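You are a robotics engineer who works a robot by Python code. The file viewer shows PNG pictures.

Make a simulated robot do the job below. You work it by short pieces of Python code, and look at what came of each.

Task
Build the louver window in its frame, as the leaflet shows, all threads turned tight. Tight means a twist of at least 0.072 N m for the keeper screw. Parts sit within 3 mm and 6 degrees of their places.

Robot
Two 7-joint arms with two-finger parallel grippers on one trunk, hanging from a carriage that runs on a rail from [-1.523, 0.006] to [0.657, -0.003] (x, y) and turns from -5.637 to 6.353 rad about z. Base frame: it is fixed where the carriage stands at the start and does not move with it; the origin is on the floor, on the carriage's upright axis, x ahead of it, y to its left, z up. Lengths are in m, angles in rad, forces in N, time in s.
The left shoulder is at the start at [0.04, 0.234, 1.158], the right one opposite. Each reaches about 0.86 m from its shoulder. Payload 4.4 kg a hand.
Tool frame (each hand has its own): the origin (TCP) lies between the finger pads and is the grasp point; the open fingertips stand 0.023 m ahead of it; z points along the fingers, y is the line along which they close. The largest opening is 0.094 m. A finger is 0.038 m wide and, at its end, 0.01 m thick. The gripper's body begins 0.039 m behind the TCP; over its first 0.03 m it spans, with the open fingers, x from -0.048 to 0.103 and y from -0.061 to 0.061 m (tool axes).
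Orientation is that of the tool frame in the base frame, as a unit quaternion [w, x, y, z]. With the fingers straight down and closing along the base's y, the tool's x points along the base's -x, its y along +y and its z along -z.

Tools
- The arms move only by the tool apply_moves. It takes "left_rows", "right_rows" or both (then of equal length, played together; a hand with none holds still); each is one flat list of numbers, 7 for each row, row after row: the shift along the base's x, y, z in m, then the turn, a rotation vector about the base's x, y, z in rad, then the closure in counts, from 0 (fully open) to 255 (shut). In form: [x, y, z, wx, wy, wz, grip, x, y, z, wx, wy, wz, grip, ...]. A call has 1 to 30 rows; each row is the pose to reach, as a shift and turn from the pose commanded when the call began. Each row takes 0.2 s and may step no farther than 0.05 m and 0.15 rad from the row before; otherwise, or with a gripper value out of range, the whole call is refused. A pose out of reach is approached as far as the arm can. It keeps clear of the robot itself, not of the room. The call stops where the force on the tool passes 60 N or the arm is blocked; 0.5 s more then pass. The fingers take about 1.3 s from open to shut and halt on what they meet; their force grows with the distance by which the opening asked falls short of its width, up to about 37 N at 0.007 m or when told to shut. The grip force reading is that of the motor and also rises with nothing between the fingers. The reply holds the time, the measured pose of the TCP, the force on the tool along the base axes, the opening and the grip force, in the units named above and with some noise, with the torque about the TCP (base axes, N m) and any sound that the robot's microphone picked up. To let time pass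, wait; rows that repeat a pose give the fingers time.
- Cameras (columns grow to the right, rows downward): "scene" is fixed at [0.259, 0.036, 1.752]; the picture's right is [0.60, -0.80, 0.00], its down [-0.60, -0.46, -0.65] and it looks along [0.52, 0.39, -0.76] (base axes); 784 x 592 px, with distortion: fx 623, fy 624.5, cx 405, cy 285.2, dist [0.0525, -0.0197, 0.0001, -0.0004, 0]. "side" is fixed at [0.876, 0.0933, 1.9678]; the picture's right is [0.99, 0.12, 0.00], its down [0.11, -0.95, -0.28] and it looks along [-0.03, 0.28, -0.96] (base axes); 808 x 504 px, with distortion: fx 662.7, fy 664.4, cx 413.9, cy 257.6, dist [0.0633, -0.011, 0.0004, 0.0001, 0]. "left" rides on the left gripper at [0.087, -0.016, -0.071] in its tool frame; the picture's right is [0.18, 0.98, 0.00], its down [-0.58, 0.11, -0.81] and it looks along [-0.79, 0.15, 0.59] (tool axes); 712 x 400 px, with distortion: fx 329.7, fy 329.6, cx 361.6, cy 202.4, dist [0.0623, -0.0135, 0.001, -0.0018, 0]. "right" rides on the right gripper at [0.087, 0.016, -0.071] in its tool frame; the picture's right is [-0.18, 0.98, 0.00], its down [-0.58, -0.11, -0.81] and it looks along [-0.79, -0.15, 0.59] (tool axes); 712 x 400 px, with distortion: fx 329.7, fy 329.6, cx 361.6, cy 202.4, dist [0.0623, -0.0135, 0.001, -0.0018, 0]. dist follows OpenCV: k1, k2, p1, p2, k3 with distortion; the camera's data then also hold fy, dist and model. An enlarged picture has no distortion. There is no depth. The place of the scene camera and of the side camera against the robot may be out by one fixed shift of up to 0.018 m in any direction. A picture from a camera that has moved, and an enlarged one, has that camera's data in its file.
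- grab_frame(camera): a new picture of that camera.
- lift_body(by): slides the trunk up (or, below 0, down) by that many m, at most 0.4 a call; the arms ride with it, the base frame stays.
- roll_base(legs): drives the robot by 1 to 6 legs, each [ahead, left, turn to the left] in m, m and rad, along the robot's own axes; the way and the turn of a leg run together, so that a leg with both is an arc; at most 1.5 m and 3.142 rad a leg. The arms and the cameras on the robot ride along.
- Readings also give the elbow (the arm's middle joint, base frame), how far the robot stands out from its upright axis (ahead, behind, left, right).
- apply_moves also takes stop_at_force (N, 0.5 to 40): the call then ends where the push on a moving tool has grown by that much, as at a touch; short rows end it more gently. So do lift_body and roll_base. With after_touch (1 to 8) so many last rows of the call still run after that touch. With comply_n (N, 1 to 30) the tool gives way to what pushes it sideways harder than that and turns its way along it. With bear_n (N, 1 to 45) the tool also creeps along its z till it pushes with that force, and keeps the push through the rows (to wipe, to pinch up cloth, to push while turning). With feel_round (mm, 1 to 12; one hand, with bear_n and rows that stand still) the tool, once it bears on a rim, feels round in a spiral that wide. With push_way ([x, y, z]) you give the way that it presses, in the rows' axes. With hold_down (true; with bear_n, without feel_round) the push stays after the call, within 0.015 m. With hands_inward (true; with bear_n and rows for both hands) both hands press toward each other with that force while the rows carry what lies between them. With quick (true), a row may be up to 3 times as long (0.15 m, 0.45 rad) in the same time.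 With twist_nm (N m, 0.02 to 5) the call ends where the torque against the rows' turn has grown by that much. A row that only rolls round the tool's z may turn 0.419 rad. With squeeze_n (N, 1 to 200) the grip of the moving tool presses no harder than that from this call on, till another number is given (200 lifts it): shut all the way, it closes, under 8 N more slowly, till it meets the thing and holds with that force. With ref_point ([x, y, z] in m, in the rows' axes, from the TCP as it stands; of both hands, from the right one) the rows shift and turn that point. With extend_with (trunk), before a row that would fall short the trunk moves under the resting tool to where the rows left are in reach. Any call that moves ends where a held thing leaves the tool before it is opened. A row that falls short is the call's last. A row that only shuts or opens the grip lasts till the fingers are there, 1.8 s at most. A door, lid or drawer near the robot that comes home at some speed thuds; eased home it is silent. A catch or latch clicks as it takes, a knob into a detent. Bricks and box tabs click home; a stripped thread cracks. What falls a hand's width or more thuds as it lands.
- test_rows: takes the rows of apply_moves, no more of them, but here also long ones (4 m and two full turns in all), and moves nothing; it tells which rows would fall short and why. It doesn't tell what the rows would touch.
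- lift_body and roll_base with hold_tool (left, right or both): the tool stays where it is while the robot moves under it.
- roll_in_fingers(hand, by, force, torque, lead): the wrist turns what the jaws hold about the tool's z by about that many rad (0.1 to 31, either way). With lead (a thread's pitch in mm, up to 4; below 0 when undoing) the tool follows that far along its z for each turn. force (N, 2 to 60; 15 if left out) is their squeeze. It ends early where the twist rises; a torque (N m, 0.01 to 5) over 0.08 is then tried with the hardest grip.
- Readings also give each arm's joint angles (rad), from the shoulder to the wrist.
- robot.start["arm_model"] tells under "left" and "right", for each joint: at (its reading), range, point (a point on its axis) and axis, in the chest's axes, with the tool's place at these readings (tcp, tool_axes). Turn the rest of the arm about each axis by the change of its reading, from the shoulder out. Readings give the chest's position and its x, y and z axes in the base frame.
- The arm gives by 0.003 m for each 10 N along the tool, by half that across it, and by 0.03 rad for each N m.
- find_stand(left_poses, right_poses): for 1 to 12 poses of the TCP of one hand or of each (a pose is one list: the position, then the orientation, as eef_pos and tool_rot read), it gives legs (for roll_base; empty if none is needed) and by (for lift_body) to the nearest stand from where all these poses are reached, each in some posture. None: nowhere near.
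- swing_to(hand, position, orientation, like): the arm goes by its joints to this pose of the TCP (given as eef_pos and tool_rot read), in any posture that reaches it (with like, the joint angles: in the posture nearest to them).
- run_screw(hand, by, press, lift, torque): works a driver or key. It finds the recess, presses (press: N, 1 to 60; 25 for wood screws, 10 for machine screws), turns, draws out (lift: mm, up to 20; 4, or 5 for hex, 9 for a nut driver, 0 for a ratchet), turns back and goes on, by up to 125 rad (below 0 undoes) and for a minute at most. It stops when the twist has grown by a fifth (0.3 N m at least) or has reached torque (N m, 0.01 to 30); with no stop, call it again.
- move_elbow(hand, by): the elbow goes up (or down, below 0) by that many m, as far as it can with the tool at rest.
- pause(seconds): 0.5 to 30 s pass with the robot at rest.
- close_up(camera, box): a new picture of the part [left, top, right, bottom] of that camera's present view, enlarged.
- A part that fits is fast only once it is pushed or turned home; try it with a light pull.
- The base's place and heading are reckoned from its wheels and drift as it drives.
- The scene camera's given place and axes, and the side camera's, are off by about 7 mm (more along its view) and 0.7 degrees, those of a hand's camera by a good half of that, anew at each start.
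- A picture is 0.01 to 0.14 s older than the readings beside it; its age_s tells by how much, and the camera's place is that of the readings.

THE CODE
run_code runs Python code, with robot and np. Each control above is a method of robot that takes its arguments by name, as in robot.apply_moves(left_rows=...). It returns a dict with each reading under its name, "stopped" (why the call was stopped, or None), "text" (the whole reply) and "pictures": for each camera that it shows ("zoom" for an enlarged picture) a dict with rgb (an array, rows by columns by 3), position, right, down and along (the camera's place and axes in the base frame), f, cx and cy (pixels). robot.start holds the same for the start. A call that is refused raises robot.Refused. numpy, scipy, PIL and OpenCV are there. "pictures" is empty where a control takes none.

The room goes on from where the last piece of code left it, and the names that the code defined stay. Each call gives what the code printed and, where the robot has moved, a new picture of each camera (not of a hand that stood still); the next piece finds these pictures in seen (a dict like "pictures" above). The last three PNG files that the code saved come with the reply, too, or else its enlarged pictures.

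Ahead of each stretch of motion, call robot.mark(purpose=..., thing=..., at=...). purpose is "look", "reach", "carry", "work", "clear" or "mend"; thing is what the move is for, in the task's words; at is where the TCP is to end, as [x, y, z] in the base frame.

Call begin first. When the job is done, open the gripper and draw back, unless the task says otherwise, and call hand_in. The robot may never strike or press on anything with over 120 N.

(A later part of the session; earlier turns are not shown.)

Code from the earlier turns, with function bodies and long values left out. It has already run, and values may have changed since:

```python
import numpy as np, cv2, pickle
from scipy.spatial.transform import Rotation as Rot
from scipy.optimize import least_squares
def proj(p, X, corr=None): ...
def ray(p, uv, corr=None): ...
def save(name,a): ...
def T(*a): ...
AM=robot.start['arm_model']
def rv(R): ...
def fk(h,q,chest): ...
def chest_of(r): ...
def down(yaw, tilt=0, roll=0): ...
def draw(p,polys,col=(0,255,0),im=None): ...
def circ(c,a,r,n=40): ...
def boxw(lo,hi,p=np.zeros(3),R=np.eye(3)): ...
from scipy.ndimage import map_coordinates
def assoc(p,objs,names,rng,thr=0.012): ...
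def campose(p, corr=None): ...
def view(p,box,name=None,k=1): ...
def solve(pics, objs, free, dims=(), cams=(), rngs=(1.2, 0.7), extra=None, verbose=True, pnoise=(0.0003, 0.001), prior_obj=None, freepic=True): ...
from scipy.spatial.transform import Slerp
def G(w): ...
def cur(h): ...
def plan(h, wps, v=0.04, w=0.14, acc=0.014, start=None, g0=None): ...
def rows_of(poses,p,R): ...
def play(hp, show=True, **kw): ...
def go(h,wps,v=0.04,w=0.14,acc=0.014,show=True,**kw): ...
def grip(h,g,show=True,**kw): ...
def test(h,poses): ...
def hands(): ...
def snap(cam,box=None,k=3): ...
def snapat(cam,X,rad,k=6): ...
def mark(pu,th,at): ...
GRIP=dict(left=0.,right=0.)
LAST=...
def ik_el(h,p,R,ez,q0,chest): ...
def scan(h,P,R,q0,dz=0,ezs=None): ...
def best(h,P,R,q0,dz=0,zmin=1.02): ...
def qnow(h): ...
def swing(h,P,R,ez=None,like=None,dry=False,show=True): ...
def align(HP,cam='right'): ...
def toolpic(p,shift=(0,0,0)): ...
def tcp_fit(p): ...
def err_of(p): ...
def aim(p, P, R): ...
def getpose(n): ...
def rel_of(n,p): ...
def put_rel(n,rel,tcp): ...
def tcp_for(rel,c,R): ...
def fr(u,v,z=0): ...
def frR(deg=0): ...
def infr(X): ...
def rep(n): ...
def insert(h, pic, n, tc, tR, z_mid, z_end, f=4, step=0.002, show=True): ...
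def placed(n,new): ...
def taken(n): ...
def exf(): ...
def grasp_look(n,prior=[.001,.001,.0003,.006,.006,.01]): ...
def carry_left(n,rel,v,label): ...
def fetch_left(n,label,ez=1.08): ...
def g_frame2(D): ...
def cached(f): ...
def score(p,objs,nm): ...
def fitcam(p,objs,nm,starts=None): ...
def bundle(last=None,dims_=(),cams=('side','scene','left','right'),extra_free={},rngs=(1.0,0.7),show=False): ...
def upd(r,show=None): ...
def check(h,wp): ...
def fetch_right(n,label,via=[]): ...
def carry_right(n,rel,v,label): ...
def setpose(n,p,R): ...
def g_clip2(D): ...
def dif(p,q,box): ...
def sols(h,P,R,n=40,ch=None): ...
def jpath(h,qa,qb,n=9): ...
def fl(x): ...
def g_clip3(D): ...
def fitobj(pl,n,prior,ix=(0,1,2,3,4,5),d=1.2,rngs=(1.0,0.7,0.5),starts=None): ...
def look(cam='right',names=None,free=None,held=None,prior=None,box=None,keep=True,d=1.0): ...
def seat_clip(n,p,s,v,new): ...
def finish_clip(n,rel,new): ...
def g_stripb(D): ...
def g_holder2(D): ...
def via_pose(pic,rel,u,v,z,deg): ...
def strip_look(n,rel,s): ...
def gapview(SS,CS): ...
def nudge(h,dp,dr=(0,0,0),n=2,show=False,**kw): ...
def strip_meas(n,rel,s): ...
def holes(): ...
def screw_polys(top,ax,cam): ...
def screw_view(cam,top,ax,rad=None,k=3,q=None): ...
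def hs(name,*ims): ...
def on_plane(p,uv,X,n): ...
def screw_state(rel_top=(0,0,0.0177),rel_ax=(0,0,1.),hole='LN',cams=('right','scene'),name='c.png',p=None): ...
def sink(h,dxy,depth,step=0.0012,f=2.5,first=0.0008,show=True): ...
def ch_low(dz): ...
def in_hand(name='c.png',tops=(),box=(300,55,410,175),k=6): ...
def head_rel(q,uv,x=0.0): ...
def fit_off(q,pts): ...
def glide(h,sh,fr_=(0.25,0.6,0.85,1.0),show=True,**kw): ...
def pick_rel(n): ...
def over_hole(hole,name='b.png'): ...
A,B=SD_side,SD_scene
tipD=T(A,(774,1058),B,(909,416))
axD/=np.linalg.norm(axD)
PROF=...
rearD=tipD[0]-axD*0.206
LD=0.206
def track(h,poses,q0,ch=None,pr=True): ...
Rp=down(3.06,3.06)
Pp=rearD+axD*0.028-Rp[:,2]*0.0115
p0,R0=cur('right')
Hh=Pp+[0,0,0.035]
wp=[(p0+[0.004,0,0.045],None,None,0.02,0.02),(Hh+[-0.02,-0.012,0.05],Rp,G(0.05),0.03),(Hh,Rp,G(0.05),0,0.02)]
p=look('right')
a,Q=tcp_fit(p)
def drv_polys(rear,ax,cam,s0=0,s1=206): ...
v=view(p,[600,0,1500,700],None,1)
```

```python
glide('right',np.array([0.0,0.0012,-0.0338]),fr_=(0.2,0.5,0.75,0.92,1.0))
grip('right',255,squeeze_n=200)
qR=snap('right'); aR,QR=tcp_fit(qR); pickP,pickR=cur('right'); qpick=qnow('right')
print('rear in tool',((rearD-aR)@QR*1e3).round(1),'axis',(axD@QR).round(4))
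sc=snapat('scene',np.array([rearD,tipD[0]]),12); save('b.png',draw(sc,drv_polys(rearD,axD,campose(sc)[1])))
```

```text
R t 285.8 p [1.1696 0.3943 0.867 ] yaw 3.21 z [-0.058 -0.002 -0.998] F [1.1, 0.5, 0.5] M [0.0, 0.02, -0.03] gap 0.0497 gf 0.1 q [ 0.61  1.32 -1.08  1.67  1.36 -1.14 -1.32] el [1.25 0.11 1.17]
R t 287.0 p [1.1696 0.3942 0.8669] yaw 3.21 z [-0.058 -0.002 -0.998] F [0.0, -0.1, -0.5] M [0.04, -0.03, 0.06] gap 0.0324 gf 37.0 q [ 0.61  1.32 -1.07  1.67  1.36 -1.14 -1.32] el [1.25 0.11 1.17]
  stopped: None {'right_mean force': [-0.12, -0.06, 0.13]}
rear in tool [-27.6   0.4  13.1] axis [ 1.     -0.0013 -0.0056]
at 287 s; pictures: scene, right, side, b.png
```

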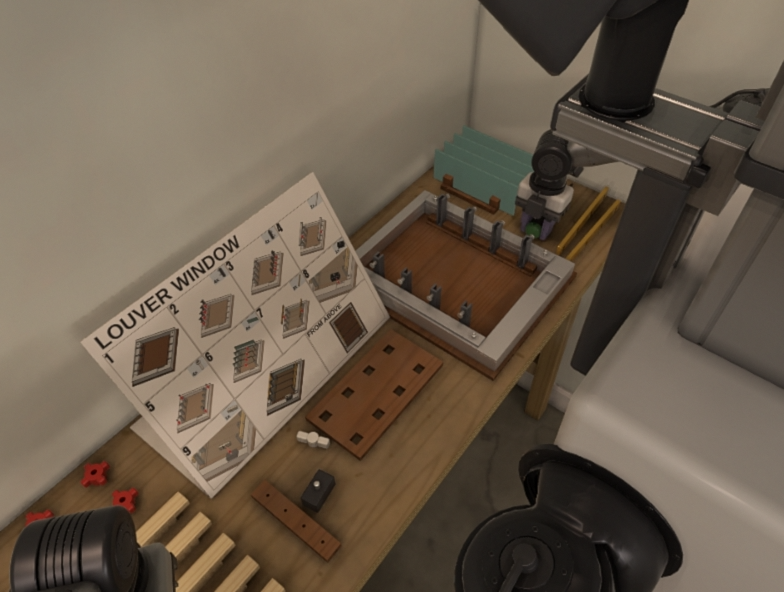

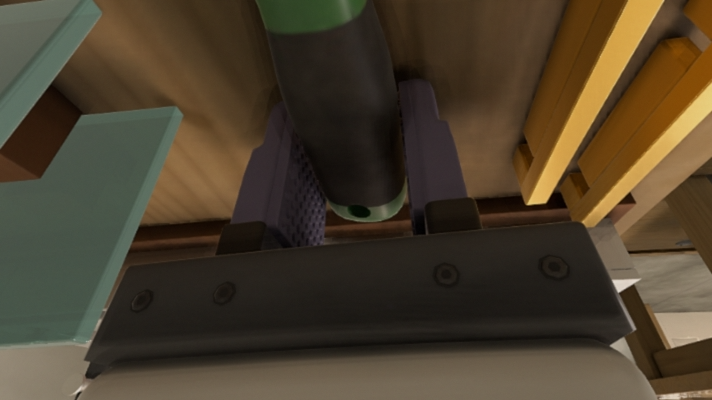

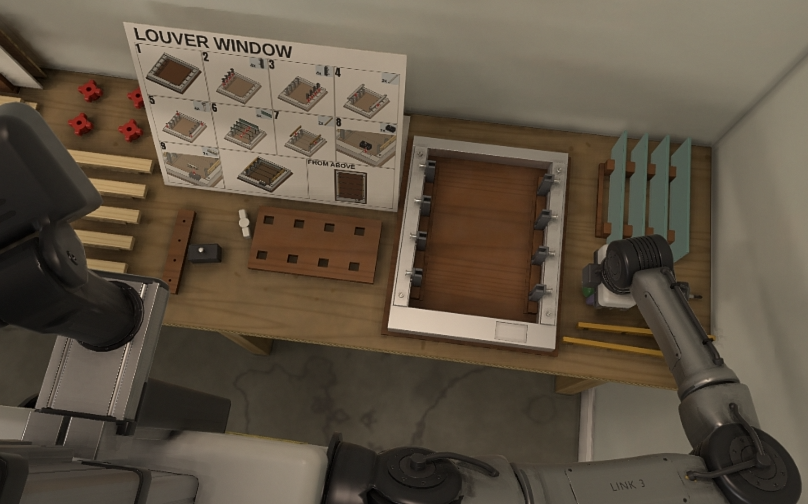

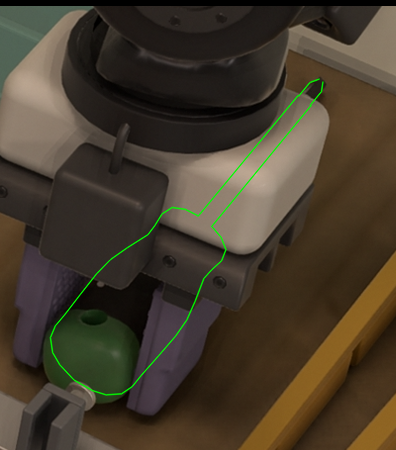

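```python
relRear=(rearD-aR)@QR; relRear[1]=0; relAx=np.array([1,0,-0.004]); relTip=relRear+relAx*LD
CR=np.array([0.79,0.42,1.14]); YR=-15
wp=[(pickP+[-0.012,0,0.125],None,None,0.05,0.025),((0.98,0.405,1.12),down(-7,45),None,0.08),(CR,down(YR,90),None)]
ps_=plan('right',wp); print([ (a+Q@relTip).round(3) for a,Q,g in ps_][::2]); check('right',wp)
mark('carry','screwdriver',CR)
play({'right':ps_})
aR2,QR2=cur('right'); rear=aR2+QR2@relRear; ax=QR2@relAx; print(rear,ax)
ims=[]
for c in('side','scene'):
    sc=snapat(c,np.array([rear,rear+ax*LD]),25); ims.append(draw(sc,drv_polys(rear,ax,campose(sc)[1])))
hs('b.png',*ims)
RL=down(175,90); PL=rear+ax*0.130-RL[:,2]*0.008
qL=swing('left',PL-RL[:,2]*0.06,RL,ez=1.08,dry=True); jpath('left',qnow('left'),qL,7)
```

```text
[array([1.346, 0.404, 0.856]), array([1.341, 0.404, 0.904]), array([1.332, 0.404, 0.952]), array([1.287, 0.4  , 0.97 ]), array([1.202, 0.394, 0.973]), array([1.102, 0.391, 0.976]), array([0.997, 0.399, 0.966]), array([0.885, 0.41 , 0.958]), array([0.795, 0.421, 0.96 ])]
R t 291.1 p [0.7898 0.4215 1.1389] yaw -97.48 z [-0.966  0.258 -0.   ] F [0.4, -0.3, -0.8] M [-0.03, -0.02, 0.04] gap 0.0324 gf 36.8 q [ 0.6   0.99 -0.78  2.22  2.2  -0.4  -1.02] el [1.19 0.17 1.09]
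[0.7772 0.4249 1.1665] [ 0.0035 -0.0038 -1.    ]
[-2.14  2.57  1.67  1.84 -0.3   0.39  1.34]
[[0.2393 0.3595 1.039 ]
 [0.1467 0.3969 1.06  ]
 [0.1114 0.4598 1.1287]
 [0.2089 0.5504 1.1611]
 [0.4075 0.5846 1.1114]
 [0.6021 0.5185 1.0511]
 [0.7099 0.4304 1.0365]]
[0.239 0.36  1.039] x [-0.58 -0.82  0.  ] z [-0. -0. -1.] el [0.05 0.1  1.24] wr [0.24 0.36 1.2 ]
[0.147 0.397 1.06 ] x [-0.35 -0.9  -0.27] z [-0.18  0.34 -0.92] el [0.04 0.05 1.29] wr [0.18 0.34 1.21]
[0.111 0.46  1.129] x [-0.46 -0.75 -0.47] z [-0.31  0.64 -0.71] el [0.06 0.07 1.36] wr [0.16 0.36 1.24]
[0.209 0.55  1.161] x [-0.72 -0.41 -0.56] z [-0.05  0.83 -0.55] el [0.09 0.15 1.4 ] wr [0.22 0.42 1.25]
[0.408 0.585 1.111] x [-0.73 -0.01 -0.68] z [ 0.48  0.7  -0.53] el [0.14 0.27 1.36] wr [0.33 0.47 1.2 ]
[0.602 0.519 1.051] x [-0.42  0.15 -0.9 ] z [ 0.89  0.26 -0.37] el [0.19 0.34 1.24] wr [0.46 0.48 1.11]
[0.71  0.43  1.037] x [ 0. -0. -1.] z [ 1.   -0.09 -0.  ] el [0.25 0.33 1.08] wr [0.55 0.44 1.04]
at 291 s; pictures: scene, right, side, b.png
```

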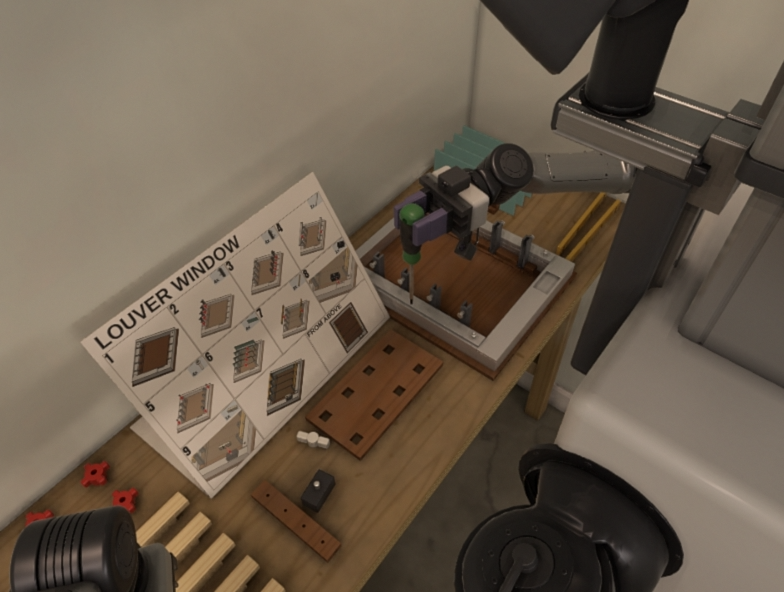

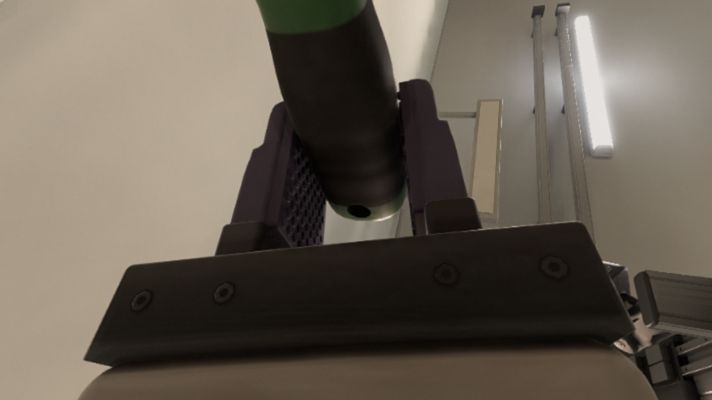

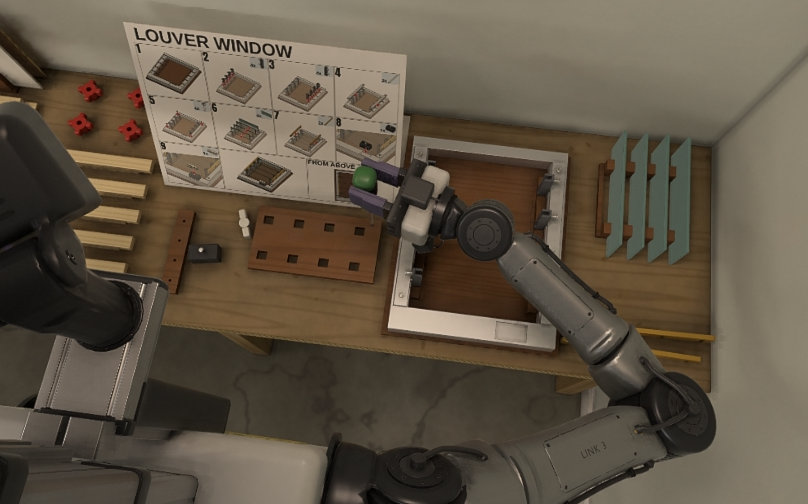

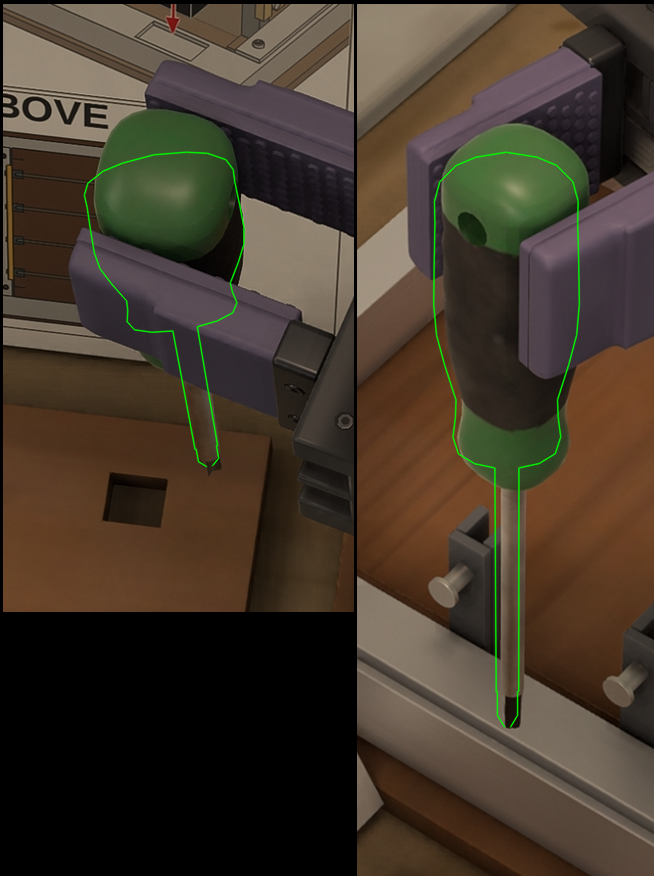

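```python
def line_fit(q,X0,X1,r,ts,rng=2.0):
    # centres of a round bar of radius r near the line X0-X1 in picture q (both edges)
    g=[cv2.GaussianBlur(np.log(q['rgb'][...,i].astype(np.float32)+25),(0,0),1.0) for i in range(3)]; out=[]; R,c=campose(q)
    for t in ts:
        X=X0+(X1-X0)*t; uv=proj(q,X); d=proj(q,X+(X1-X0)*0.01)-uv; d/=np.linalg.norm(d); n=np.array([-d[1],d[0]]); s=np.cross(X1-X0,c-X); s/=np.linalg.norm(s)
        ppm=abs((proj(q,X+s*0.001)-uv)@n); w=(r(t) if callable(r) else r)*1e3*ppm; o=np.linspace(-rng,rng,81)*ppm; sc=0
        for k in(-1,1):
            e=0
            for ch in g:
                dd=0
                for a in(-3,-1.5,0,1.5,3):
                    P=uv+n*(o[:,None]+k*w)+d*a
                    dd=dd+map_coordinates(ch,[(P+n)[:,1],(P+n)[:,0]],order=1)-map_coordinates(ch,[(P-n)[:,1],(P-n)[:,0]],order=1)
                e=e+dd**2
            sc=sc+e**0.25
        out.append((uv+n*o[sc.argmax()],sc.max(),o[sc.argmax()]/ppm))
    return out
def axis_from(obs,rear,ax,w=0.003):
    # obs: [(picture, uv)] points on the axis
    e1=np.cross(ax,[0.3,0.9,0.1]); e1/=np.linalg.norm(e1); e2=np.cross(ax,e1); rs=[ray(q,uv) for q,uv in obs]
    def ln(x): a=rear+e1*x[0]+e2*x[1]; b=rear+ax*LD+e1*x[2]+e2*x[3]; return a,(b-a)/np.linalg.norm(b-a)
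    def f(x):
        a,d=ln(x); return np.r_[[(a-c)@np.cross(d,r)/np.linalg.norm(np.cross(d,r))/0.0002 for c,r in rs],x/w]
    s=least_squares(f,np.zeros(4),loss='soft_l1'); print('res mm',(s.fun[:-4]*0.2).round(1)); return ln(s.x)
qs=snapat('side',np.array([rear,rear+ax*LD]),25); qc=snapat('scene',np.array([rear,rear+ax*LD]),25)
ob=[(qc,o[0]) for o in line_fit(qc,rear,rear+ax*LD,0.003,np.linspace(0.62,0.9,6),3)]+[(qc,(159,178))]+[(qs,o[0]) for o in line_fit(qs,rear,rear+ax*LD,0.003,[0.82,0.86,0.9],3)]+[(qs,(209,469)),(qs,(167,182))]
print([o[1].round(1) if hasattr(o[1],'round') else o[1] for o in ob])
rear2,ax2=axis_from(ob,rear,ax); print(rear2,ax2,(rear2-rear)*1e3,(rear2+ax2*LD-rear-ax*LD)*1e3)
hs('b.png',*[draw(view(q_,[0,0,q_['rgb'].shape[1],q_['rgb'].shape[0]],None,1.5),drv_polys(rear2,ax2,campose(q_)[1])) for q_ in(qs,qc)])
qL,er=ik_el('left',PL-RL[:,2]*0.06,RL,1.08,np.array([0.72,0.18,-1.08,1.56,1.74,-1.04,-1.12]),chest_of(LAST)); print(qL.round(2),er); jpath('left',qnow('left'),qL,7); print(np.array(AM['left']['range']).T)
```

```text
[array([158.8, 530.3]), array([158.5, 560.8]), array([158.2, 590.7]), array([158.2, 620.1]), array([157.4, 648.9]), array([164.2, 677.3]), (159, 178), array([202.7, 418.2]), array([204.9, 428.9]), array([206.5, 439.5]), (209, 469), (167, 182)]
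res mm [-0.1 -0.   0.1  0.   0.3 -1.6 -0.   0.  -0.1 -0.1  0.4  0. ]
[0.7794 0.4245 1.1665] [-0.0044 -0.0082 -1.    ] [ 2.2291 -0.4154  0.0094] [ 0.6018 -1.3202  0.0172]
[ 1.    0.57 -1.48  1.84  2.84 -0.39 -1.8 ] 1.2723345277003913e-14
[0.239 0.36  1.039] x [-0.58 -0.82  0.  ] z [-0. -0. -1.] el [0.05 0.1  1.24] wr [0.24 0.36 1.2 ]
[0.327 0.378 1.019] x [-0.79 -0.58 -0.21] z [ 0.32 -0.09 -0.94] el [0.06 0.15 1.22] wr [0.28 0.39 1.17]
[0.415 0.39  1.014] x [-0.79 -0.36 -0.5 ] z [ 0.59 -0.18 -0.79] el [0.08 0.2  1.19] wr [0.32 0.42 1.14]
[0.497 0.4   1.02 ] x [-0.62 -0.21 -0.76] z [ 0.78 -0.24 -0.57] el [0.11 0.24 1.16] wr [0.37 0.44 1.11]
[0.573 0.41  1.029] x [-0.37 -0.12 -0.92] z [ 0.91 -0.24 -0.34] el [0.15 0.28 1.14] wr [0.43 0.45 1.08]
[0.643 0.421 1.037] x [-0.15 -0.05 -0.99] z [ 0.97 -0.19 -0.13] el [0.2  0.31 1.11] wr [0.49 0.45 1.06]
[0.71  0.43  1.037] x [ 0. -0. -1.] z [ 1.   -0.09 -0.  ] el [0.25 0.33 1.08] wr [0.55 0.44 1.04]
[[-1.1519 -0.4014 -2.5656  0.0349 -2.8623 -2.0071 -3.002 ]
 [ 2.9671  2.5656  2.5656  2.5133  2.8623  2.0071  3.002 ]]
at 291 s; pictures: b.png
```

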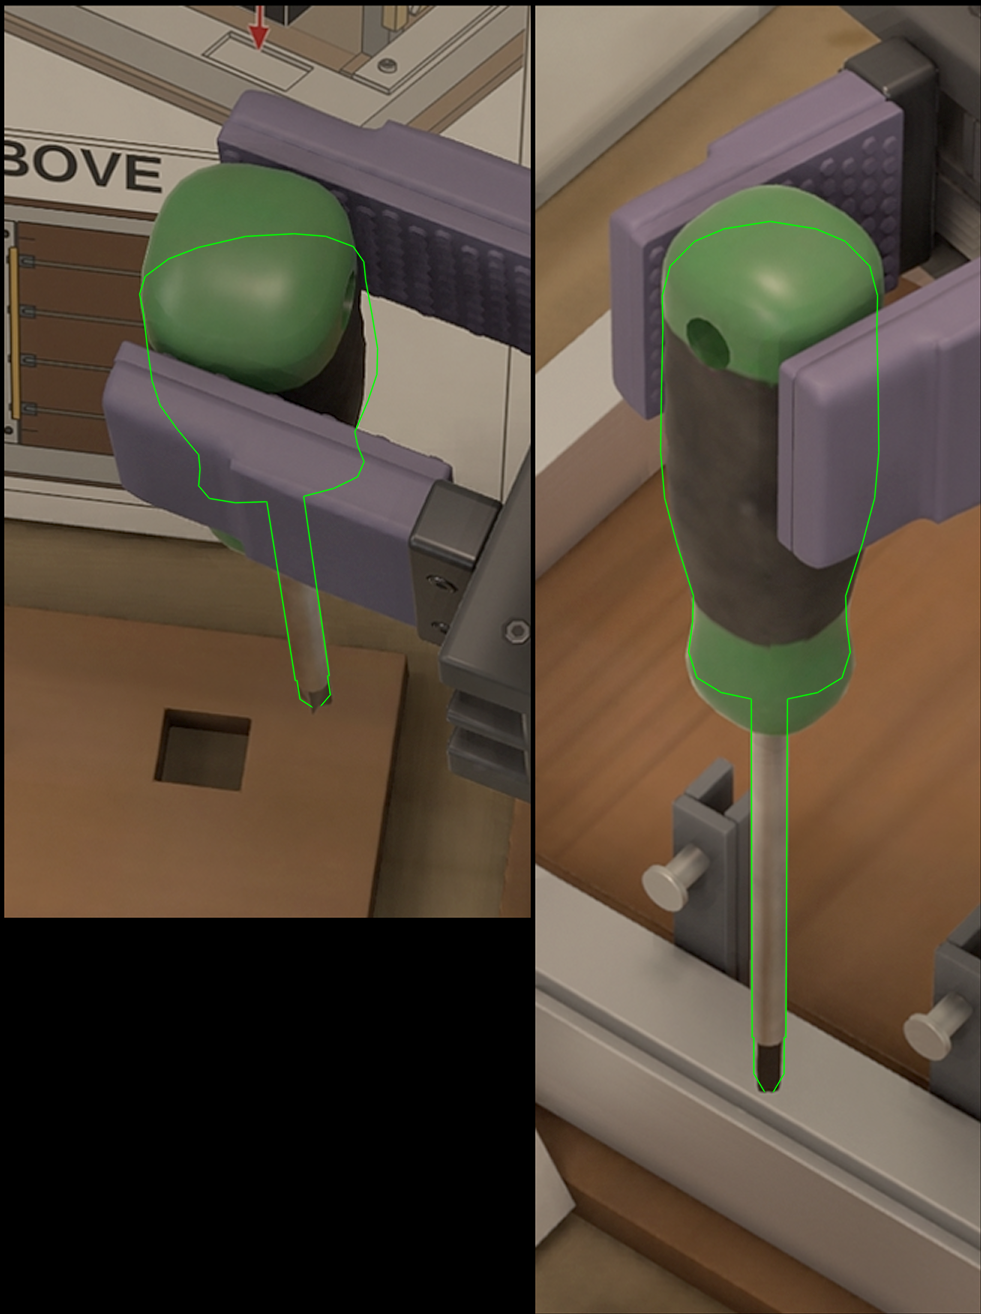

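```python
for yw,ez in((165,1.02),(160,1.03),(155,1.05),(175,1.0)):
    RL=down(yw,90); PL=rear2+ax2*0.130-RL[:,2]*0.008
    qL,er=ik_el('left',PL-RL[:,2]*0.05,RL,ez,np.array([0.72,0.18,-1.08,1.56,1.74,-1.04,-1.12]),chest_of(LAST)); print(yw,ez,qL.round(2),er); 
    track('left',[(PL,RL),(PL-RL[:,2]*0.14,RL)],qL)
```

```text
165 1.02 [ 0.8   0.44 -1.13  1.69  2.35 -0.76 -1.41] 2.620148176684726e-15
l [0.771 0.426 1.037] [ 0.78  0.33 -1.14  1.67  2.23 -0.71 -1.33] m 0.64 e 0.000 el [0.33 0.31 1.01]
l [0.636 0.462 1.037] [ 0.68  0.54 -0.9   1.68  2.32 -1.   -1.39] m 0.54 e 0.000 el [0.25 0.27 1.01]
160 1.03 [ 0.85  0.41 -1.17  1.62  2.42 -0.86 -1.47] 2.628433213886594e-15
l [0.771 0.426 1.037] [ 0.81  0.31 -1.14  1.61  2.29 -0.82 -1.38] m 0.57 e 0.000 el [0.34 0.32 1.01]
l [0.64  0.474 1.037] [ 0.73  0.49 -0.92  1.58  2.36 -1.12 -1.42] m 0.51 e 0.000 el [0.27 0.29 1.01]
155 1.05 [ 0.93  0.4  -1.26  1.54  2.55 -0.94 -1.56] 7.311593899330051e-15
l [0.772 0.427 1.037] [ 0.86  0.29 -1.19  1.55  2.38 -0.9  -1.45] m 0.48 e 0.000 el [0.34 0.33 1.02]
l [0.645 0.486 1.037] [ 0.8   0.45 -0.97  1.47  2.41 -1.22 -1.47] m 0.45 e 0.000 el [0.28 0.31 1.03]
175 1.0 [ 0.7   0.47 -1.08  1.83  2.12 -0.57 -1.24] 1.4274742546698998e-09
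l [0.771 0.424 1.037] [ 0.73  0.36 -1.13  1.78  2.03 -0.51 -1.17] m 0.74 e 0.000 el [0.32 0.29 1.  ]
l [0.631 0.436 1.037] [ 0.57  0.61 -0.87  1.87  2.19 -0.76 -1.3 ] m 0.64 e 0.000 el [0.23 0.24 1.  ]
at 291 s; pictures: none, as the robot has not moved
```

```python
RL=down(165,90); PL=rear2+ax2*0.130-RL[:,2]*0.008
qL,er=ik_el('left',PL-RL[:,2]*0.04,RL,1.025,np.array([0.72,0.18,-1.08,1.56,1.74,-1.04,-1.12]),chest_of(LAST)); jpath('left',qnow('left'),qL,7)
pth=[fk('left',qnow('left')+(qL-qnow('left'))*t,chest_of(LAST)) for t in np.linspace(0,1,13)]
print('camera low',min((a+Q@[0.11,-0.016,-0.055])[2] for a,Q,_,_ in pth))
mark('reach','screwdriver',PL)
swing('left',PL-RL[:,2]*0.04,RL,like=qL)
ql=snap('left',[250,0,470,262]); aL,QL=tcp_fit(ql)
ob=line_fit(ql,rear2,rear2+ax2*LD,0.003,np.linspace(0.56,0.8,5),4); print([round(o[2],2) for o in ob])
save('b.png',draw(ql,drv_polys(rear2,ax2,campose(ql)[1])))
print('shaft in tool',((rear2+ax2*0.13-aL)@QL*1e3).round(1))
```

```text
[0.239 0.36  1.039] x [-0.58 -0.82  0.  ] z [-0. -0. -1.] el [0.05 0.1  1.24] wr [0.24 0.36 1.2 ]
[0.317 0.392 1.018] x [-0.78 -0.61 -0.16] z [ 0.24 -0.06 -0.97] el [0.06 0.16 1.22] wr [0.28 0.4  1.17]
[0.402 0.414 1.004] x [-0.83 -0.4  -0.39] z [ 0.47 -0.14 -0.87] el [0.09 0.21 1.18] wr [0.33 0.44 1.15]
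[0.49  0.427 1.   ] x [-0.74 -0.22 -0.64] z [ 0.67 -0.22 -0.71] el [0.13 0.25 1.14] wr [0.38 0.46 1.11]
[0.576 0.433 1.005] x [-0.53 -0.1  -0.84] z [ 0.83 -0.28 -0.49] el [0.18 0.29 1.1 ] wr [0.44 0.48 1.09]
[0.657 0.435 1.018] x [-0.27 -0.03 -0.96] z [ 0.92 -0.29 -0.25] el [0.23 0.3  1.06] wr [0.51 0.48 1.06]
[0.732 0.436 1.037] x [ 0. -0. -1.] z [ 0.97 -0.26 -0.  ] el [0.29 0.31 1.03] wr [0.58 0.48 1.04]
camera low 0.9255176336734396
L t 294.0 p [0.7316 0.4359 1.0368] yaw -142.43 z [ 0.967 -0.257 -0.001] F [0.0, 0.5, 0.2] M [0.04, 0.0, 0.0] gap 0.022 gf 0.1 q [ 0.83  0.44 -1.19  1.69  2.39 -0.72 -1.44] el [0.29 0.31 1.03]
[np.float64(0.8), np.float64(-1.0), np.float64(-0.9), np.float64(-0.8), np.float64(-0.8)]
shaft in tool [ 1.4  0.2 48.8]
at 294 s; pictures: scene, right, left, side, b.png
```

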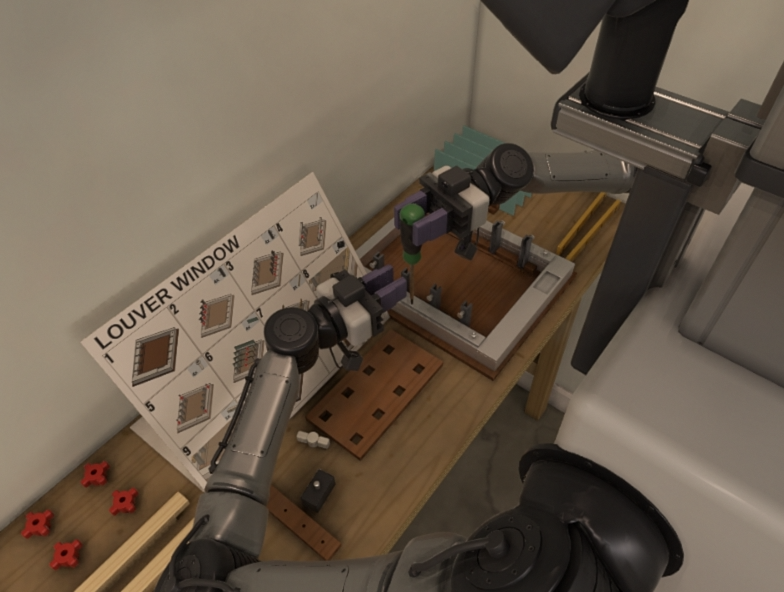

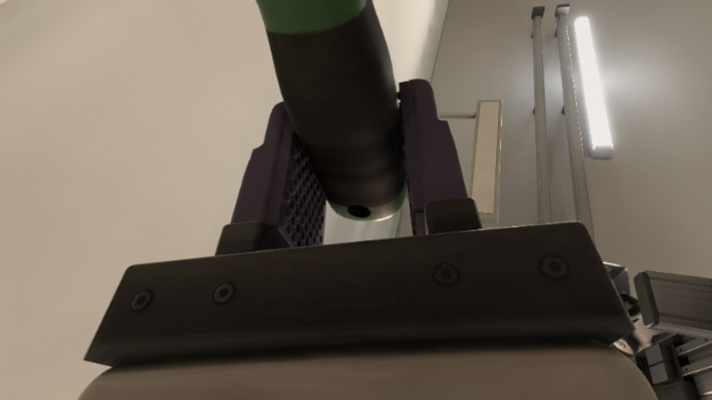

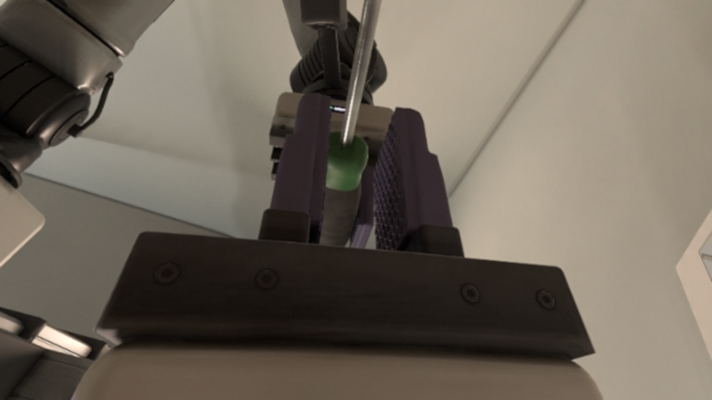

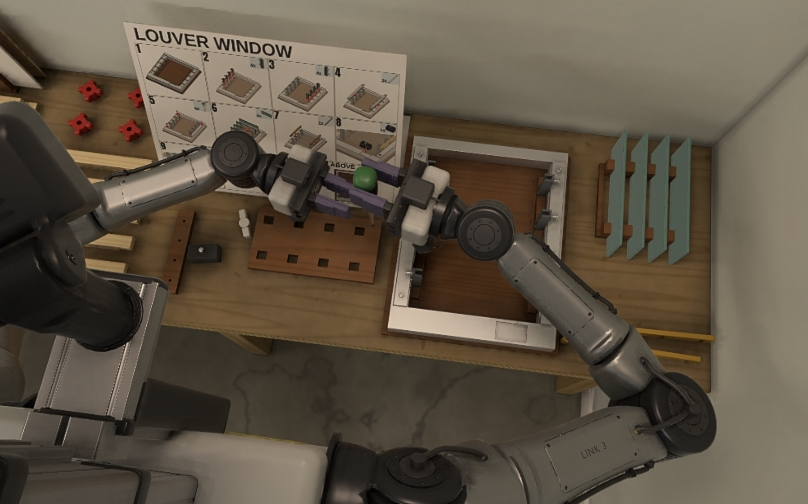

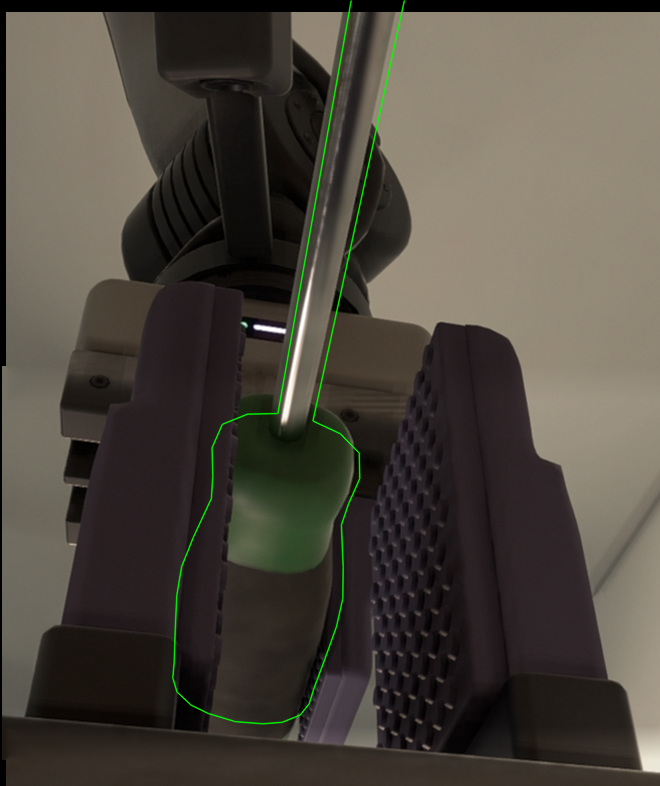

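```python
sh=QL@np.array([0,-0.0006,0.043])
rows=[]
for t in(0.2,0.5,0.8,1.0): rows+=[float(x) for x in sh*t]+[0,0,0,G(0.016)]
GRIP['left']=G(0.016); upd(robot.apply_moves(left_rows=rows,squeeze_n=200),'left')
ql=snap('left',[250,0,470,262]); aL,QL=tcp_fit(ql)
def shaft_y(ql,z=0.006,xs=(-0.015,0,0.015,0.03,0.042)):
    aL,QL=tcp_fit(ql); X0=aL+QL@[xs[0],0,z]; X1=aL+QL@[xs[-1],0,z]
    ob=line_fit(ql,X0,X1,0.003,(np.array(xs)-xs[0])/(xs[-1]-xs[0]),3)
    print([((on_plane(ql,o[0],X0,QL[:,2])-aL)@QL*1e3).round(1) for o in ob])
shaft_y(ql,xs=(0.015,0.025,0.035,0.045))
save('b.png',draw(ql,[[aL+QL@[x,k*0.003,0.006] for x in(-0.025,0.05)] for k in(-1,1)]))
```

```text
L t 295.2 p [0.7739 0.4245 1.0365] yaw -123.96 z [ 0.967 -0.255 -0.001] F [-0.5, -0.2, 0.0] M [0.01, 0.01, 0.02] gap 0.0159 gf 0.1 q [ 0.85  0.35 -1.24  1.67  2.35 -0.64 -1.41] el [0.32 0.32 1.03]
[array([15. , -0.2,  6. ]), array([25. , -0.1,  6. ]), array([35. , -0.1,  6. ]), array([45. , -0.1,  6. ])]
at 295 s; pictures: scene, right, left, side, b.png
```

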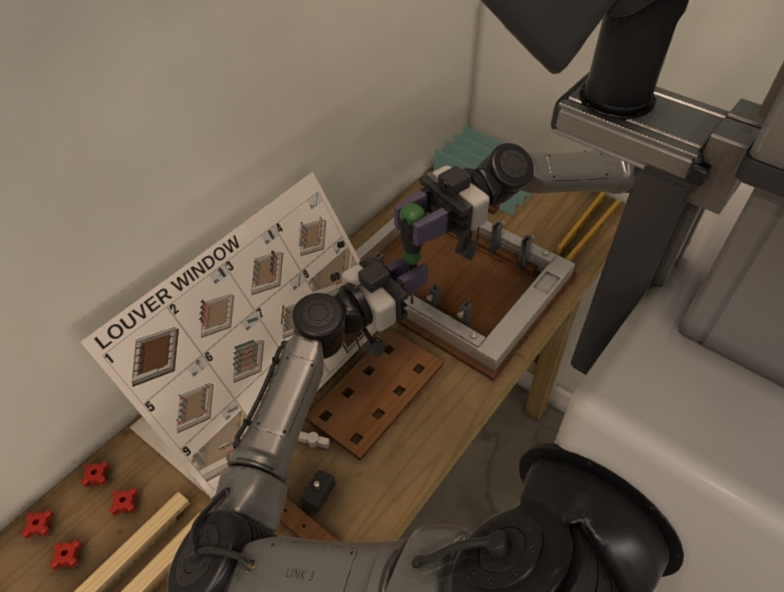

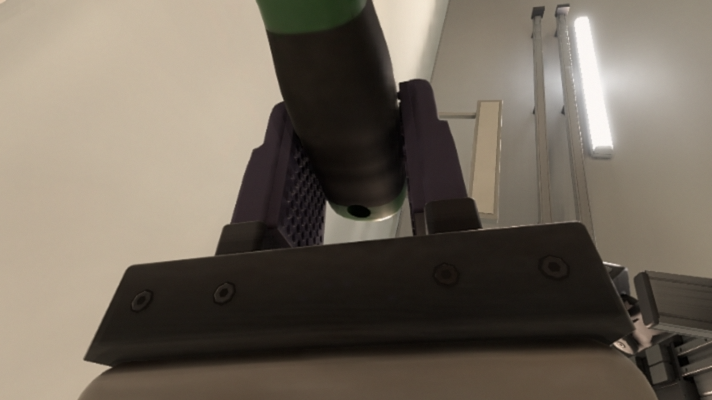

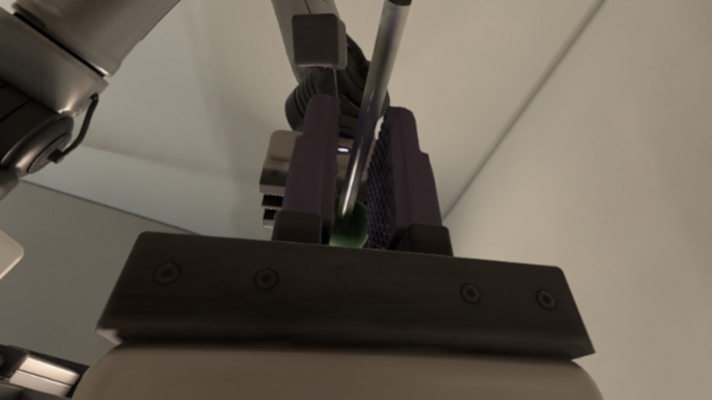

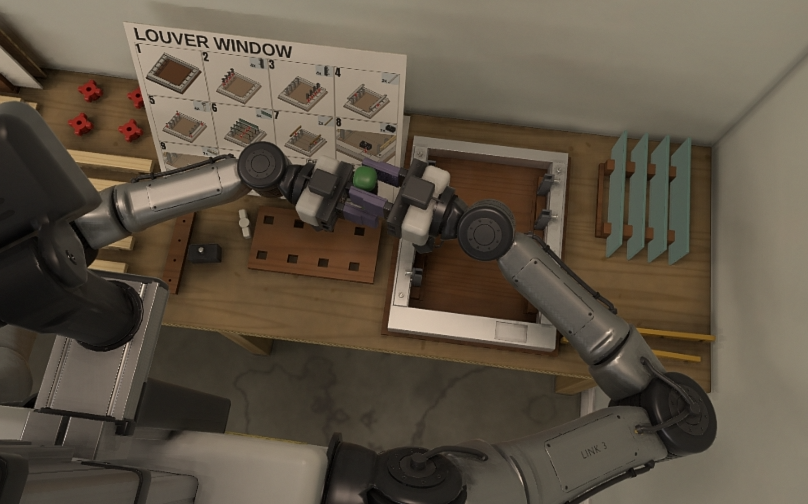

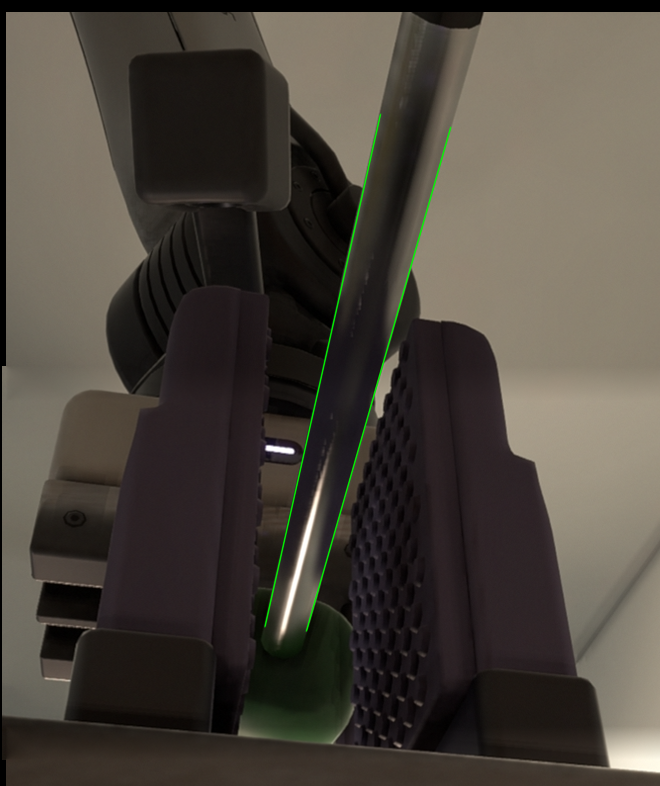

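```python
grip('left',255,squeeze_n=200); print(LAST['right_force'])
assert 0.003<LAST['left_finger_gap']<0.007 and LAST['left_gripper_force']>25
aR2,QR2=cur('right'); holdP,holdR=aR2.copy(),QR2.copy(); LP,LR=cur('left'); qLhold=qnow('left')
# driver as the right arm's readings see it
rearM=aR2+QR2@relRear; off=rear2-rearM; print('cam minus readings',off*1e3)
yv=QR2[:,1]-ax2*(QR2[:,1]@ax2); yv/=np.linalg.norm(yv); Rb=np.stack([np.cross(yv,ax2),yv,ax2],1)
SB=0.022; Pb=rear2+ax2*SB-off*0.5
check('right',[((aR2+Pb)/2,Slerp([0,1],Rot.from_matrix([QR2,Rb]))(0.5).as_matrix()),(Pb,Rb)])
mark('reach','screwdriver',Pb)
grip('right',G(0.046))
go('right',[(Pb,Rb,None)])
qr=snap('right',[230,0,480,262]); a,Q=tcp_fit(qr)
save('b.png',draw(qr,drv_polys(a-Q[:,2]*SB,Q[:,2],campose(qr)[1])))
```

```text
L t 296.0 p [0.7737 0.4246 1.0365] yaw -123.96 z [ 0.967 -0.255 -0.001] F [-0.2, 0.2, 0.1] M [0.0, -0.01, 0.0] gap 0.0055 gf 36.1 q [ 0.85  0.35 -1.24  1.67  2.35 -0.64 -1.41] el [0.32 0.32 1.03]
  stopped: None {'left_mean force': [0.14, 0.08, -0.07]}
[0.2, -0.5, -1.3]
cam minus readings [ 1.8291 -0.5154  0.1094]
R t 296.8 p [0.7902 0.4216 1.1388] yaw -97.52 z [-0.966  0.259 -0.   ] F [0.2, 0.4, 0.1] M [0.02, 0.03, 0.02] gap 0.0456 gf 0.0 q [ 0.6   0.99 -0.78  2.22  2.2  -0.41 -1.02] el [1.19 0.17 1.09]
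  stopped: None {'right_mean force': [-0.1, -0.11, -0.38]}
R t 300.0 p [0.7775 0.4237 1.1441] yaw -14.95 z [-0.006 -0.013 -1.   ] F [-0.5, 0.3, 0.1] M [-0.01, -0.02, 0.01] gap 0.0456 gf 0.1 q [ 1.61  0.64 -1.46  2.08  1.68 -1.67  0.12] el [1.09 0.35 1.27]
at 300 s; pictures: scene, right, left, side, b.png
```

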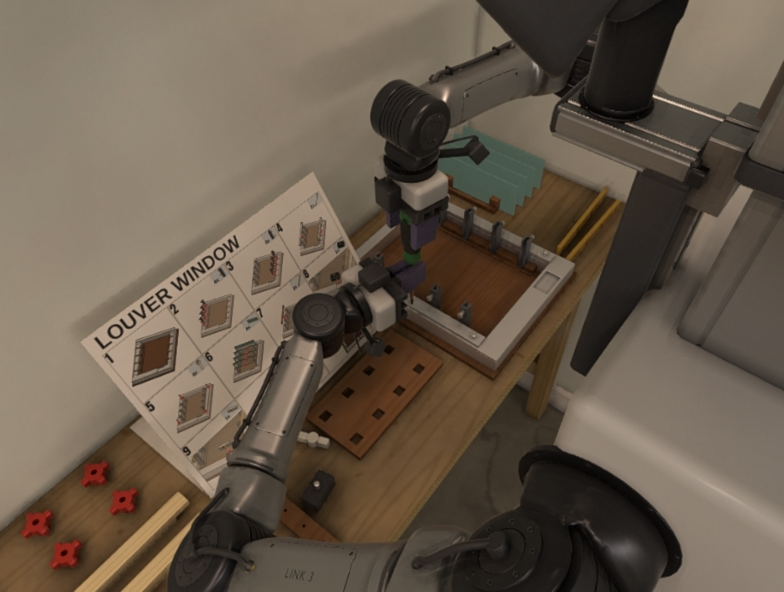

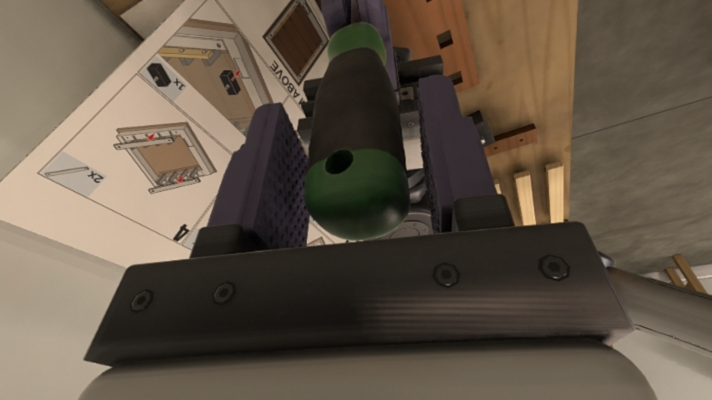

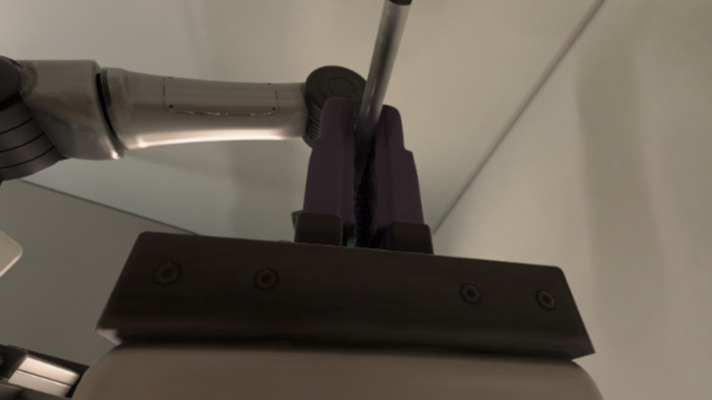

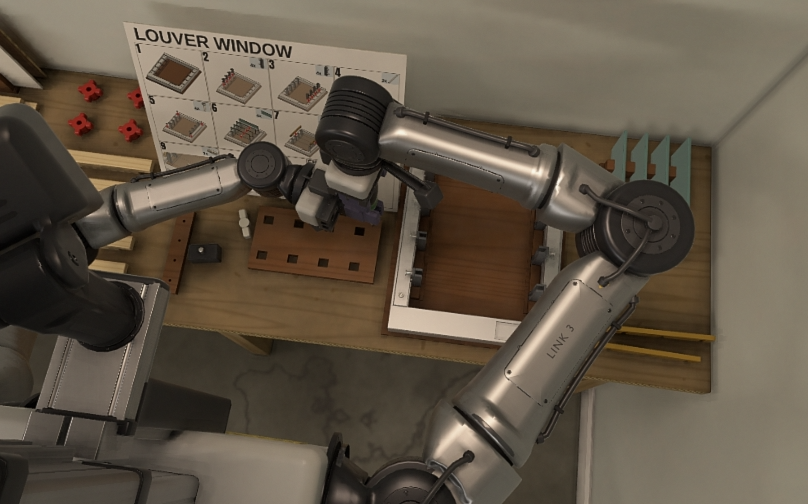

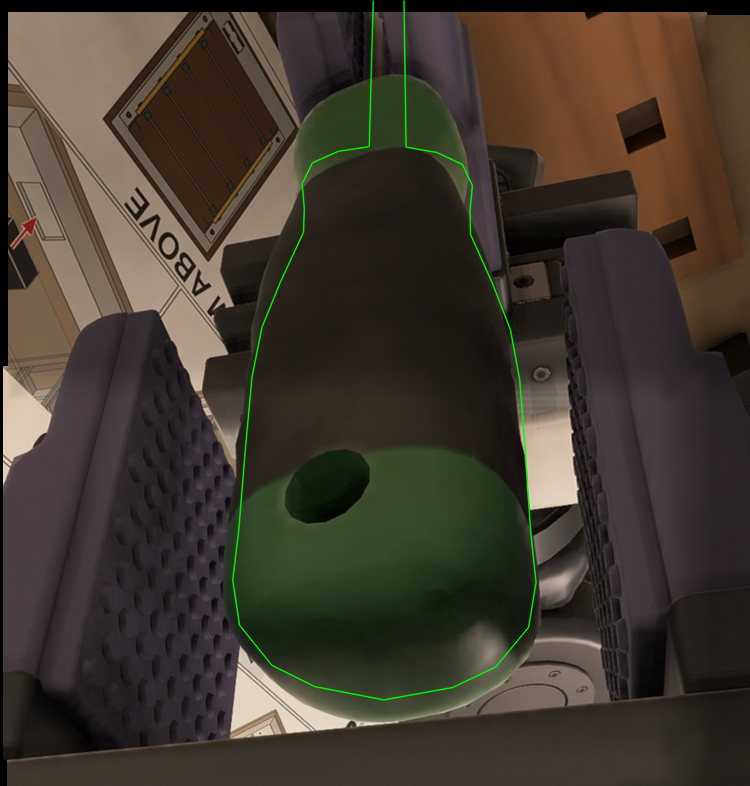

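```python
p=look('right',names=['holder'],keep=False); a,Q=tcp_fit(p)
print('rear in tool',((rear2-a)@Q*1e3).round(1),'tip',((rear2+ax2*LD-a)@Q*1e3).round(1))
qc=snapat('scene',np.array([rear2-ax2*0.05,rear2+ax2*LD]),30)
def finger_polys(a,Q,gap):
    out=[]
    for s in(-1,1): out+=boxw([-0.019,min(s*gap/2,s*(gap/2+0.010)),-0.02],[0.019,max(s*gap/2,s*(gap/2+0.010)),0.023],a,Q)
    return out
v=view(qc,[0,0,qc['rgb'].shape[1],qc['rgb'].shape[0]],None,1.3)
im=draw(v,drv_polys(rear2,ax2,campose(v)[1])); im=draw(v,finger_polys(a,Q,0.0456),(255,0,0),im); im=draw(v,finger_polys(*cur('right'),0.0456),(0,200,255),im)
hs('b.png',im,v['rgb'])
```

```text
score 15 15 [] tcp err mm [ 0.3 -0.2  0.4] [ 1.4 -2.7 -2.9]
rear in tool [  1.3  -1.1 -22. ] tip [  0.8  -1.8 184. ]
at 300 s; pictures: b.png
```

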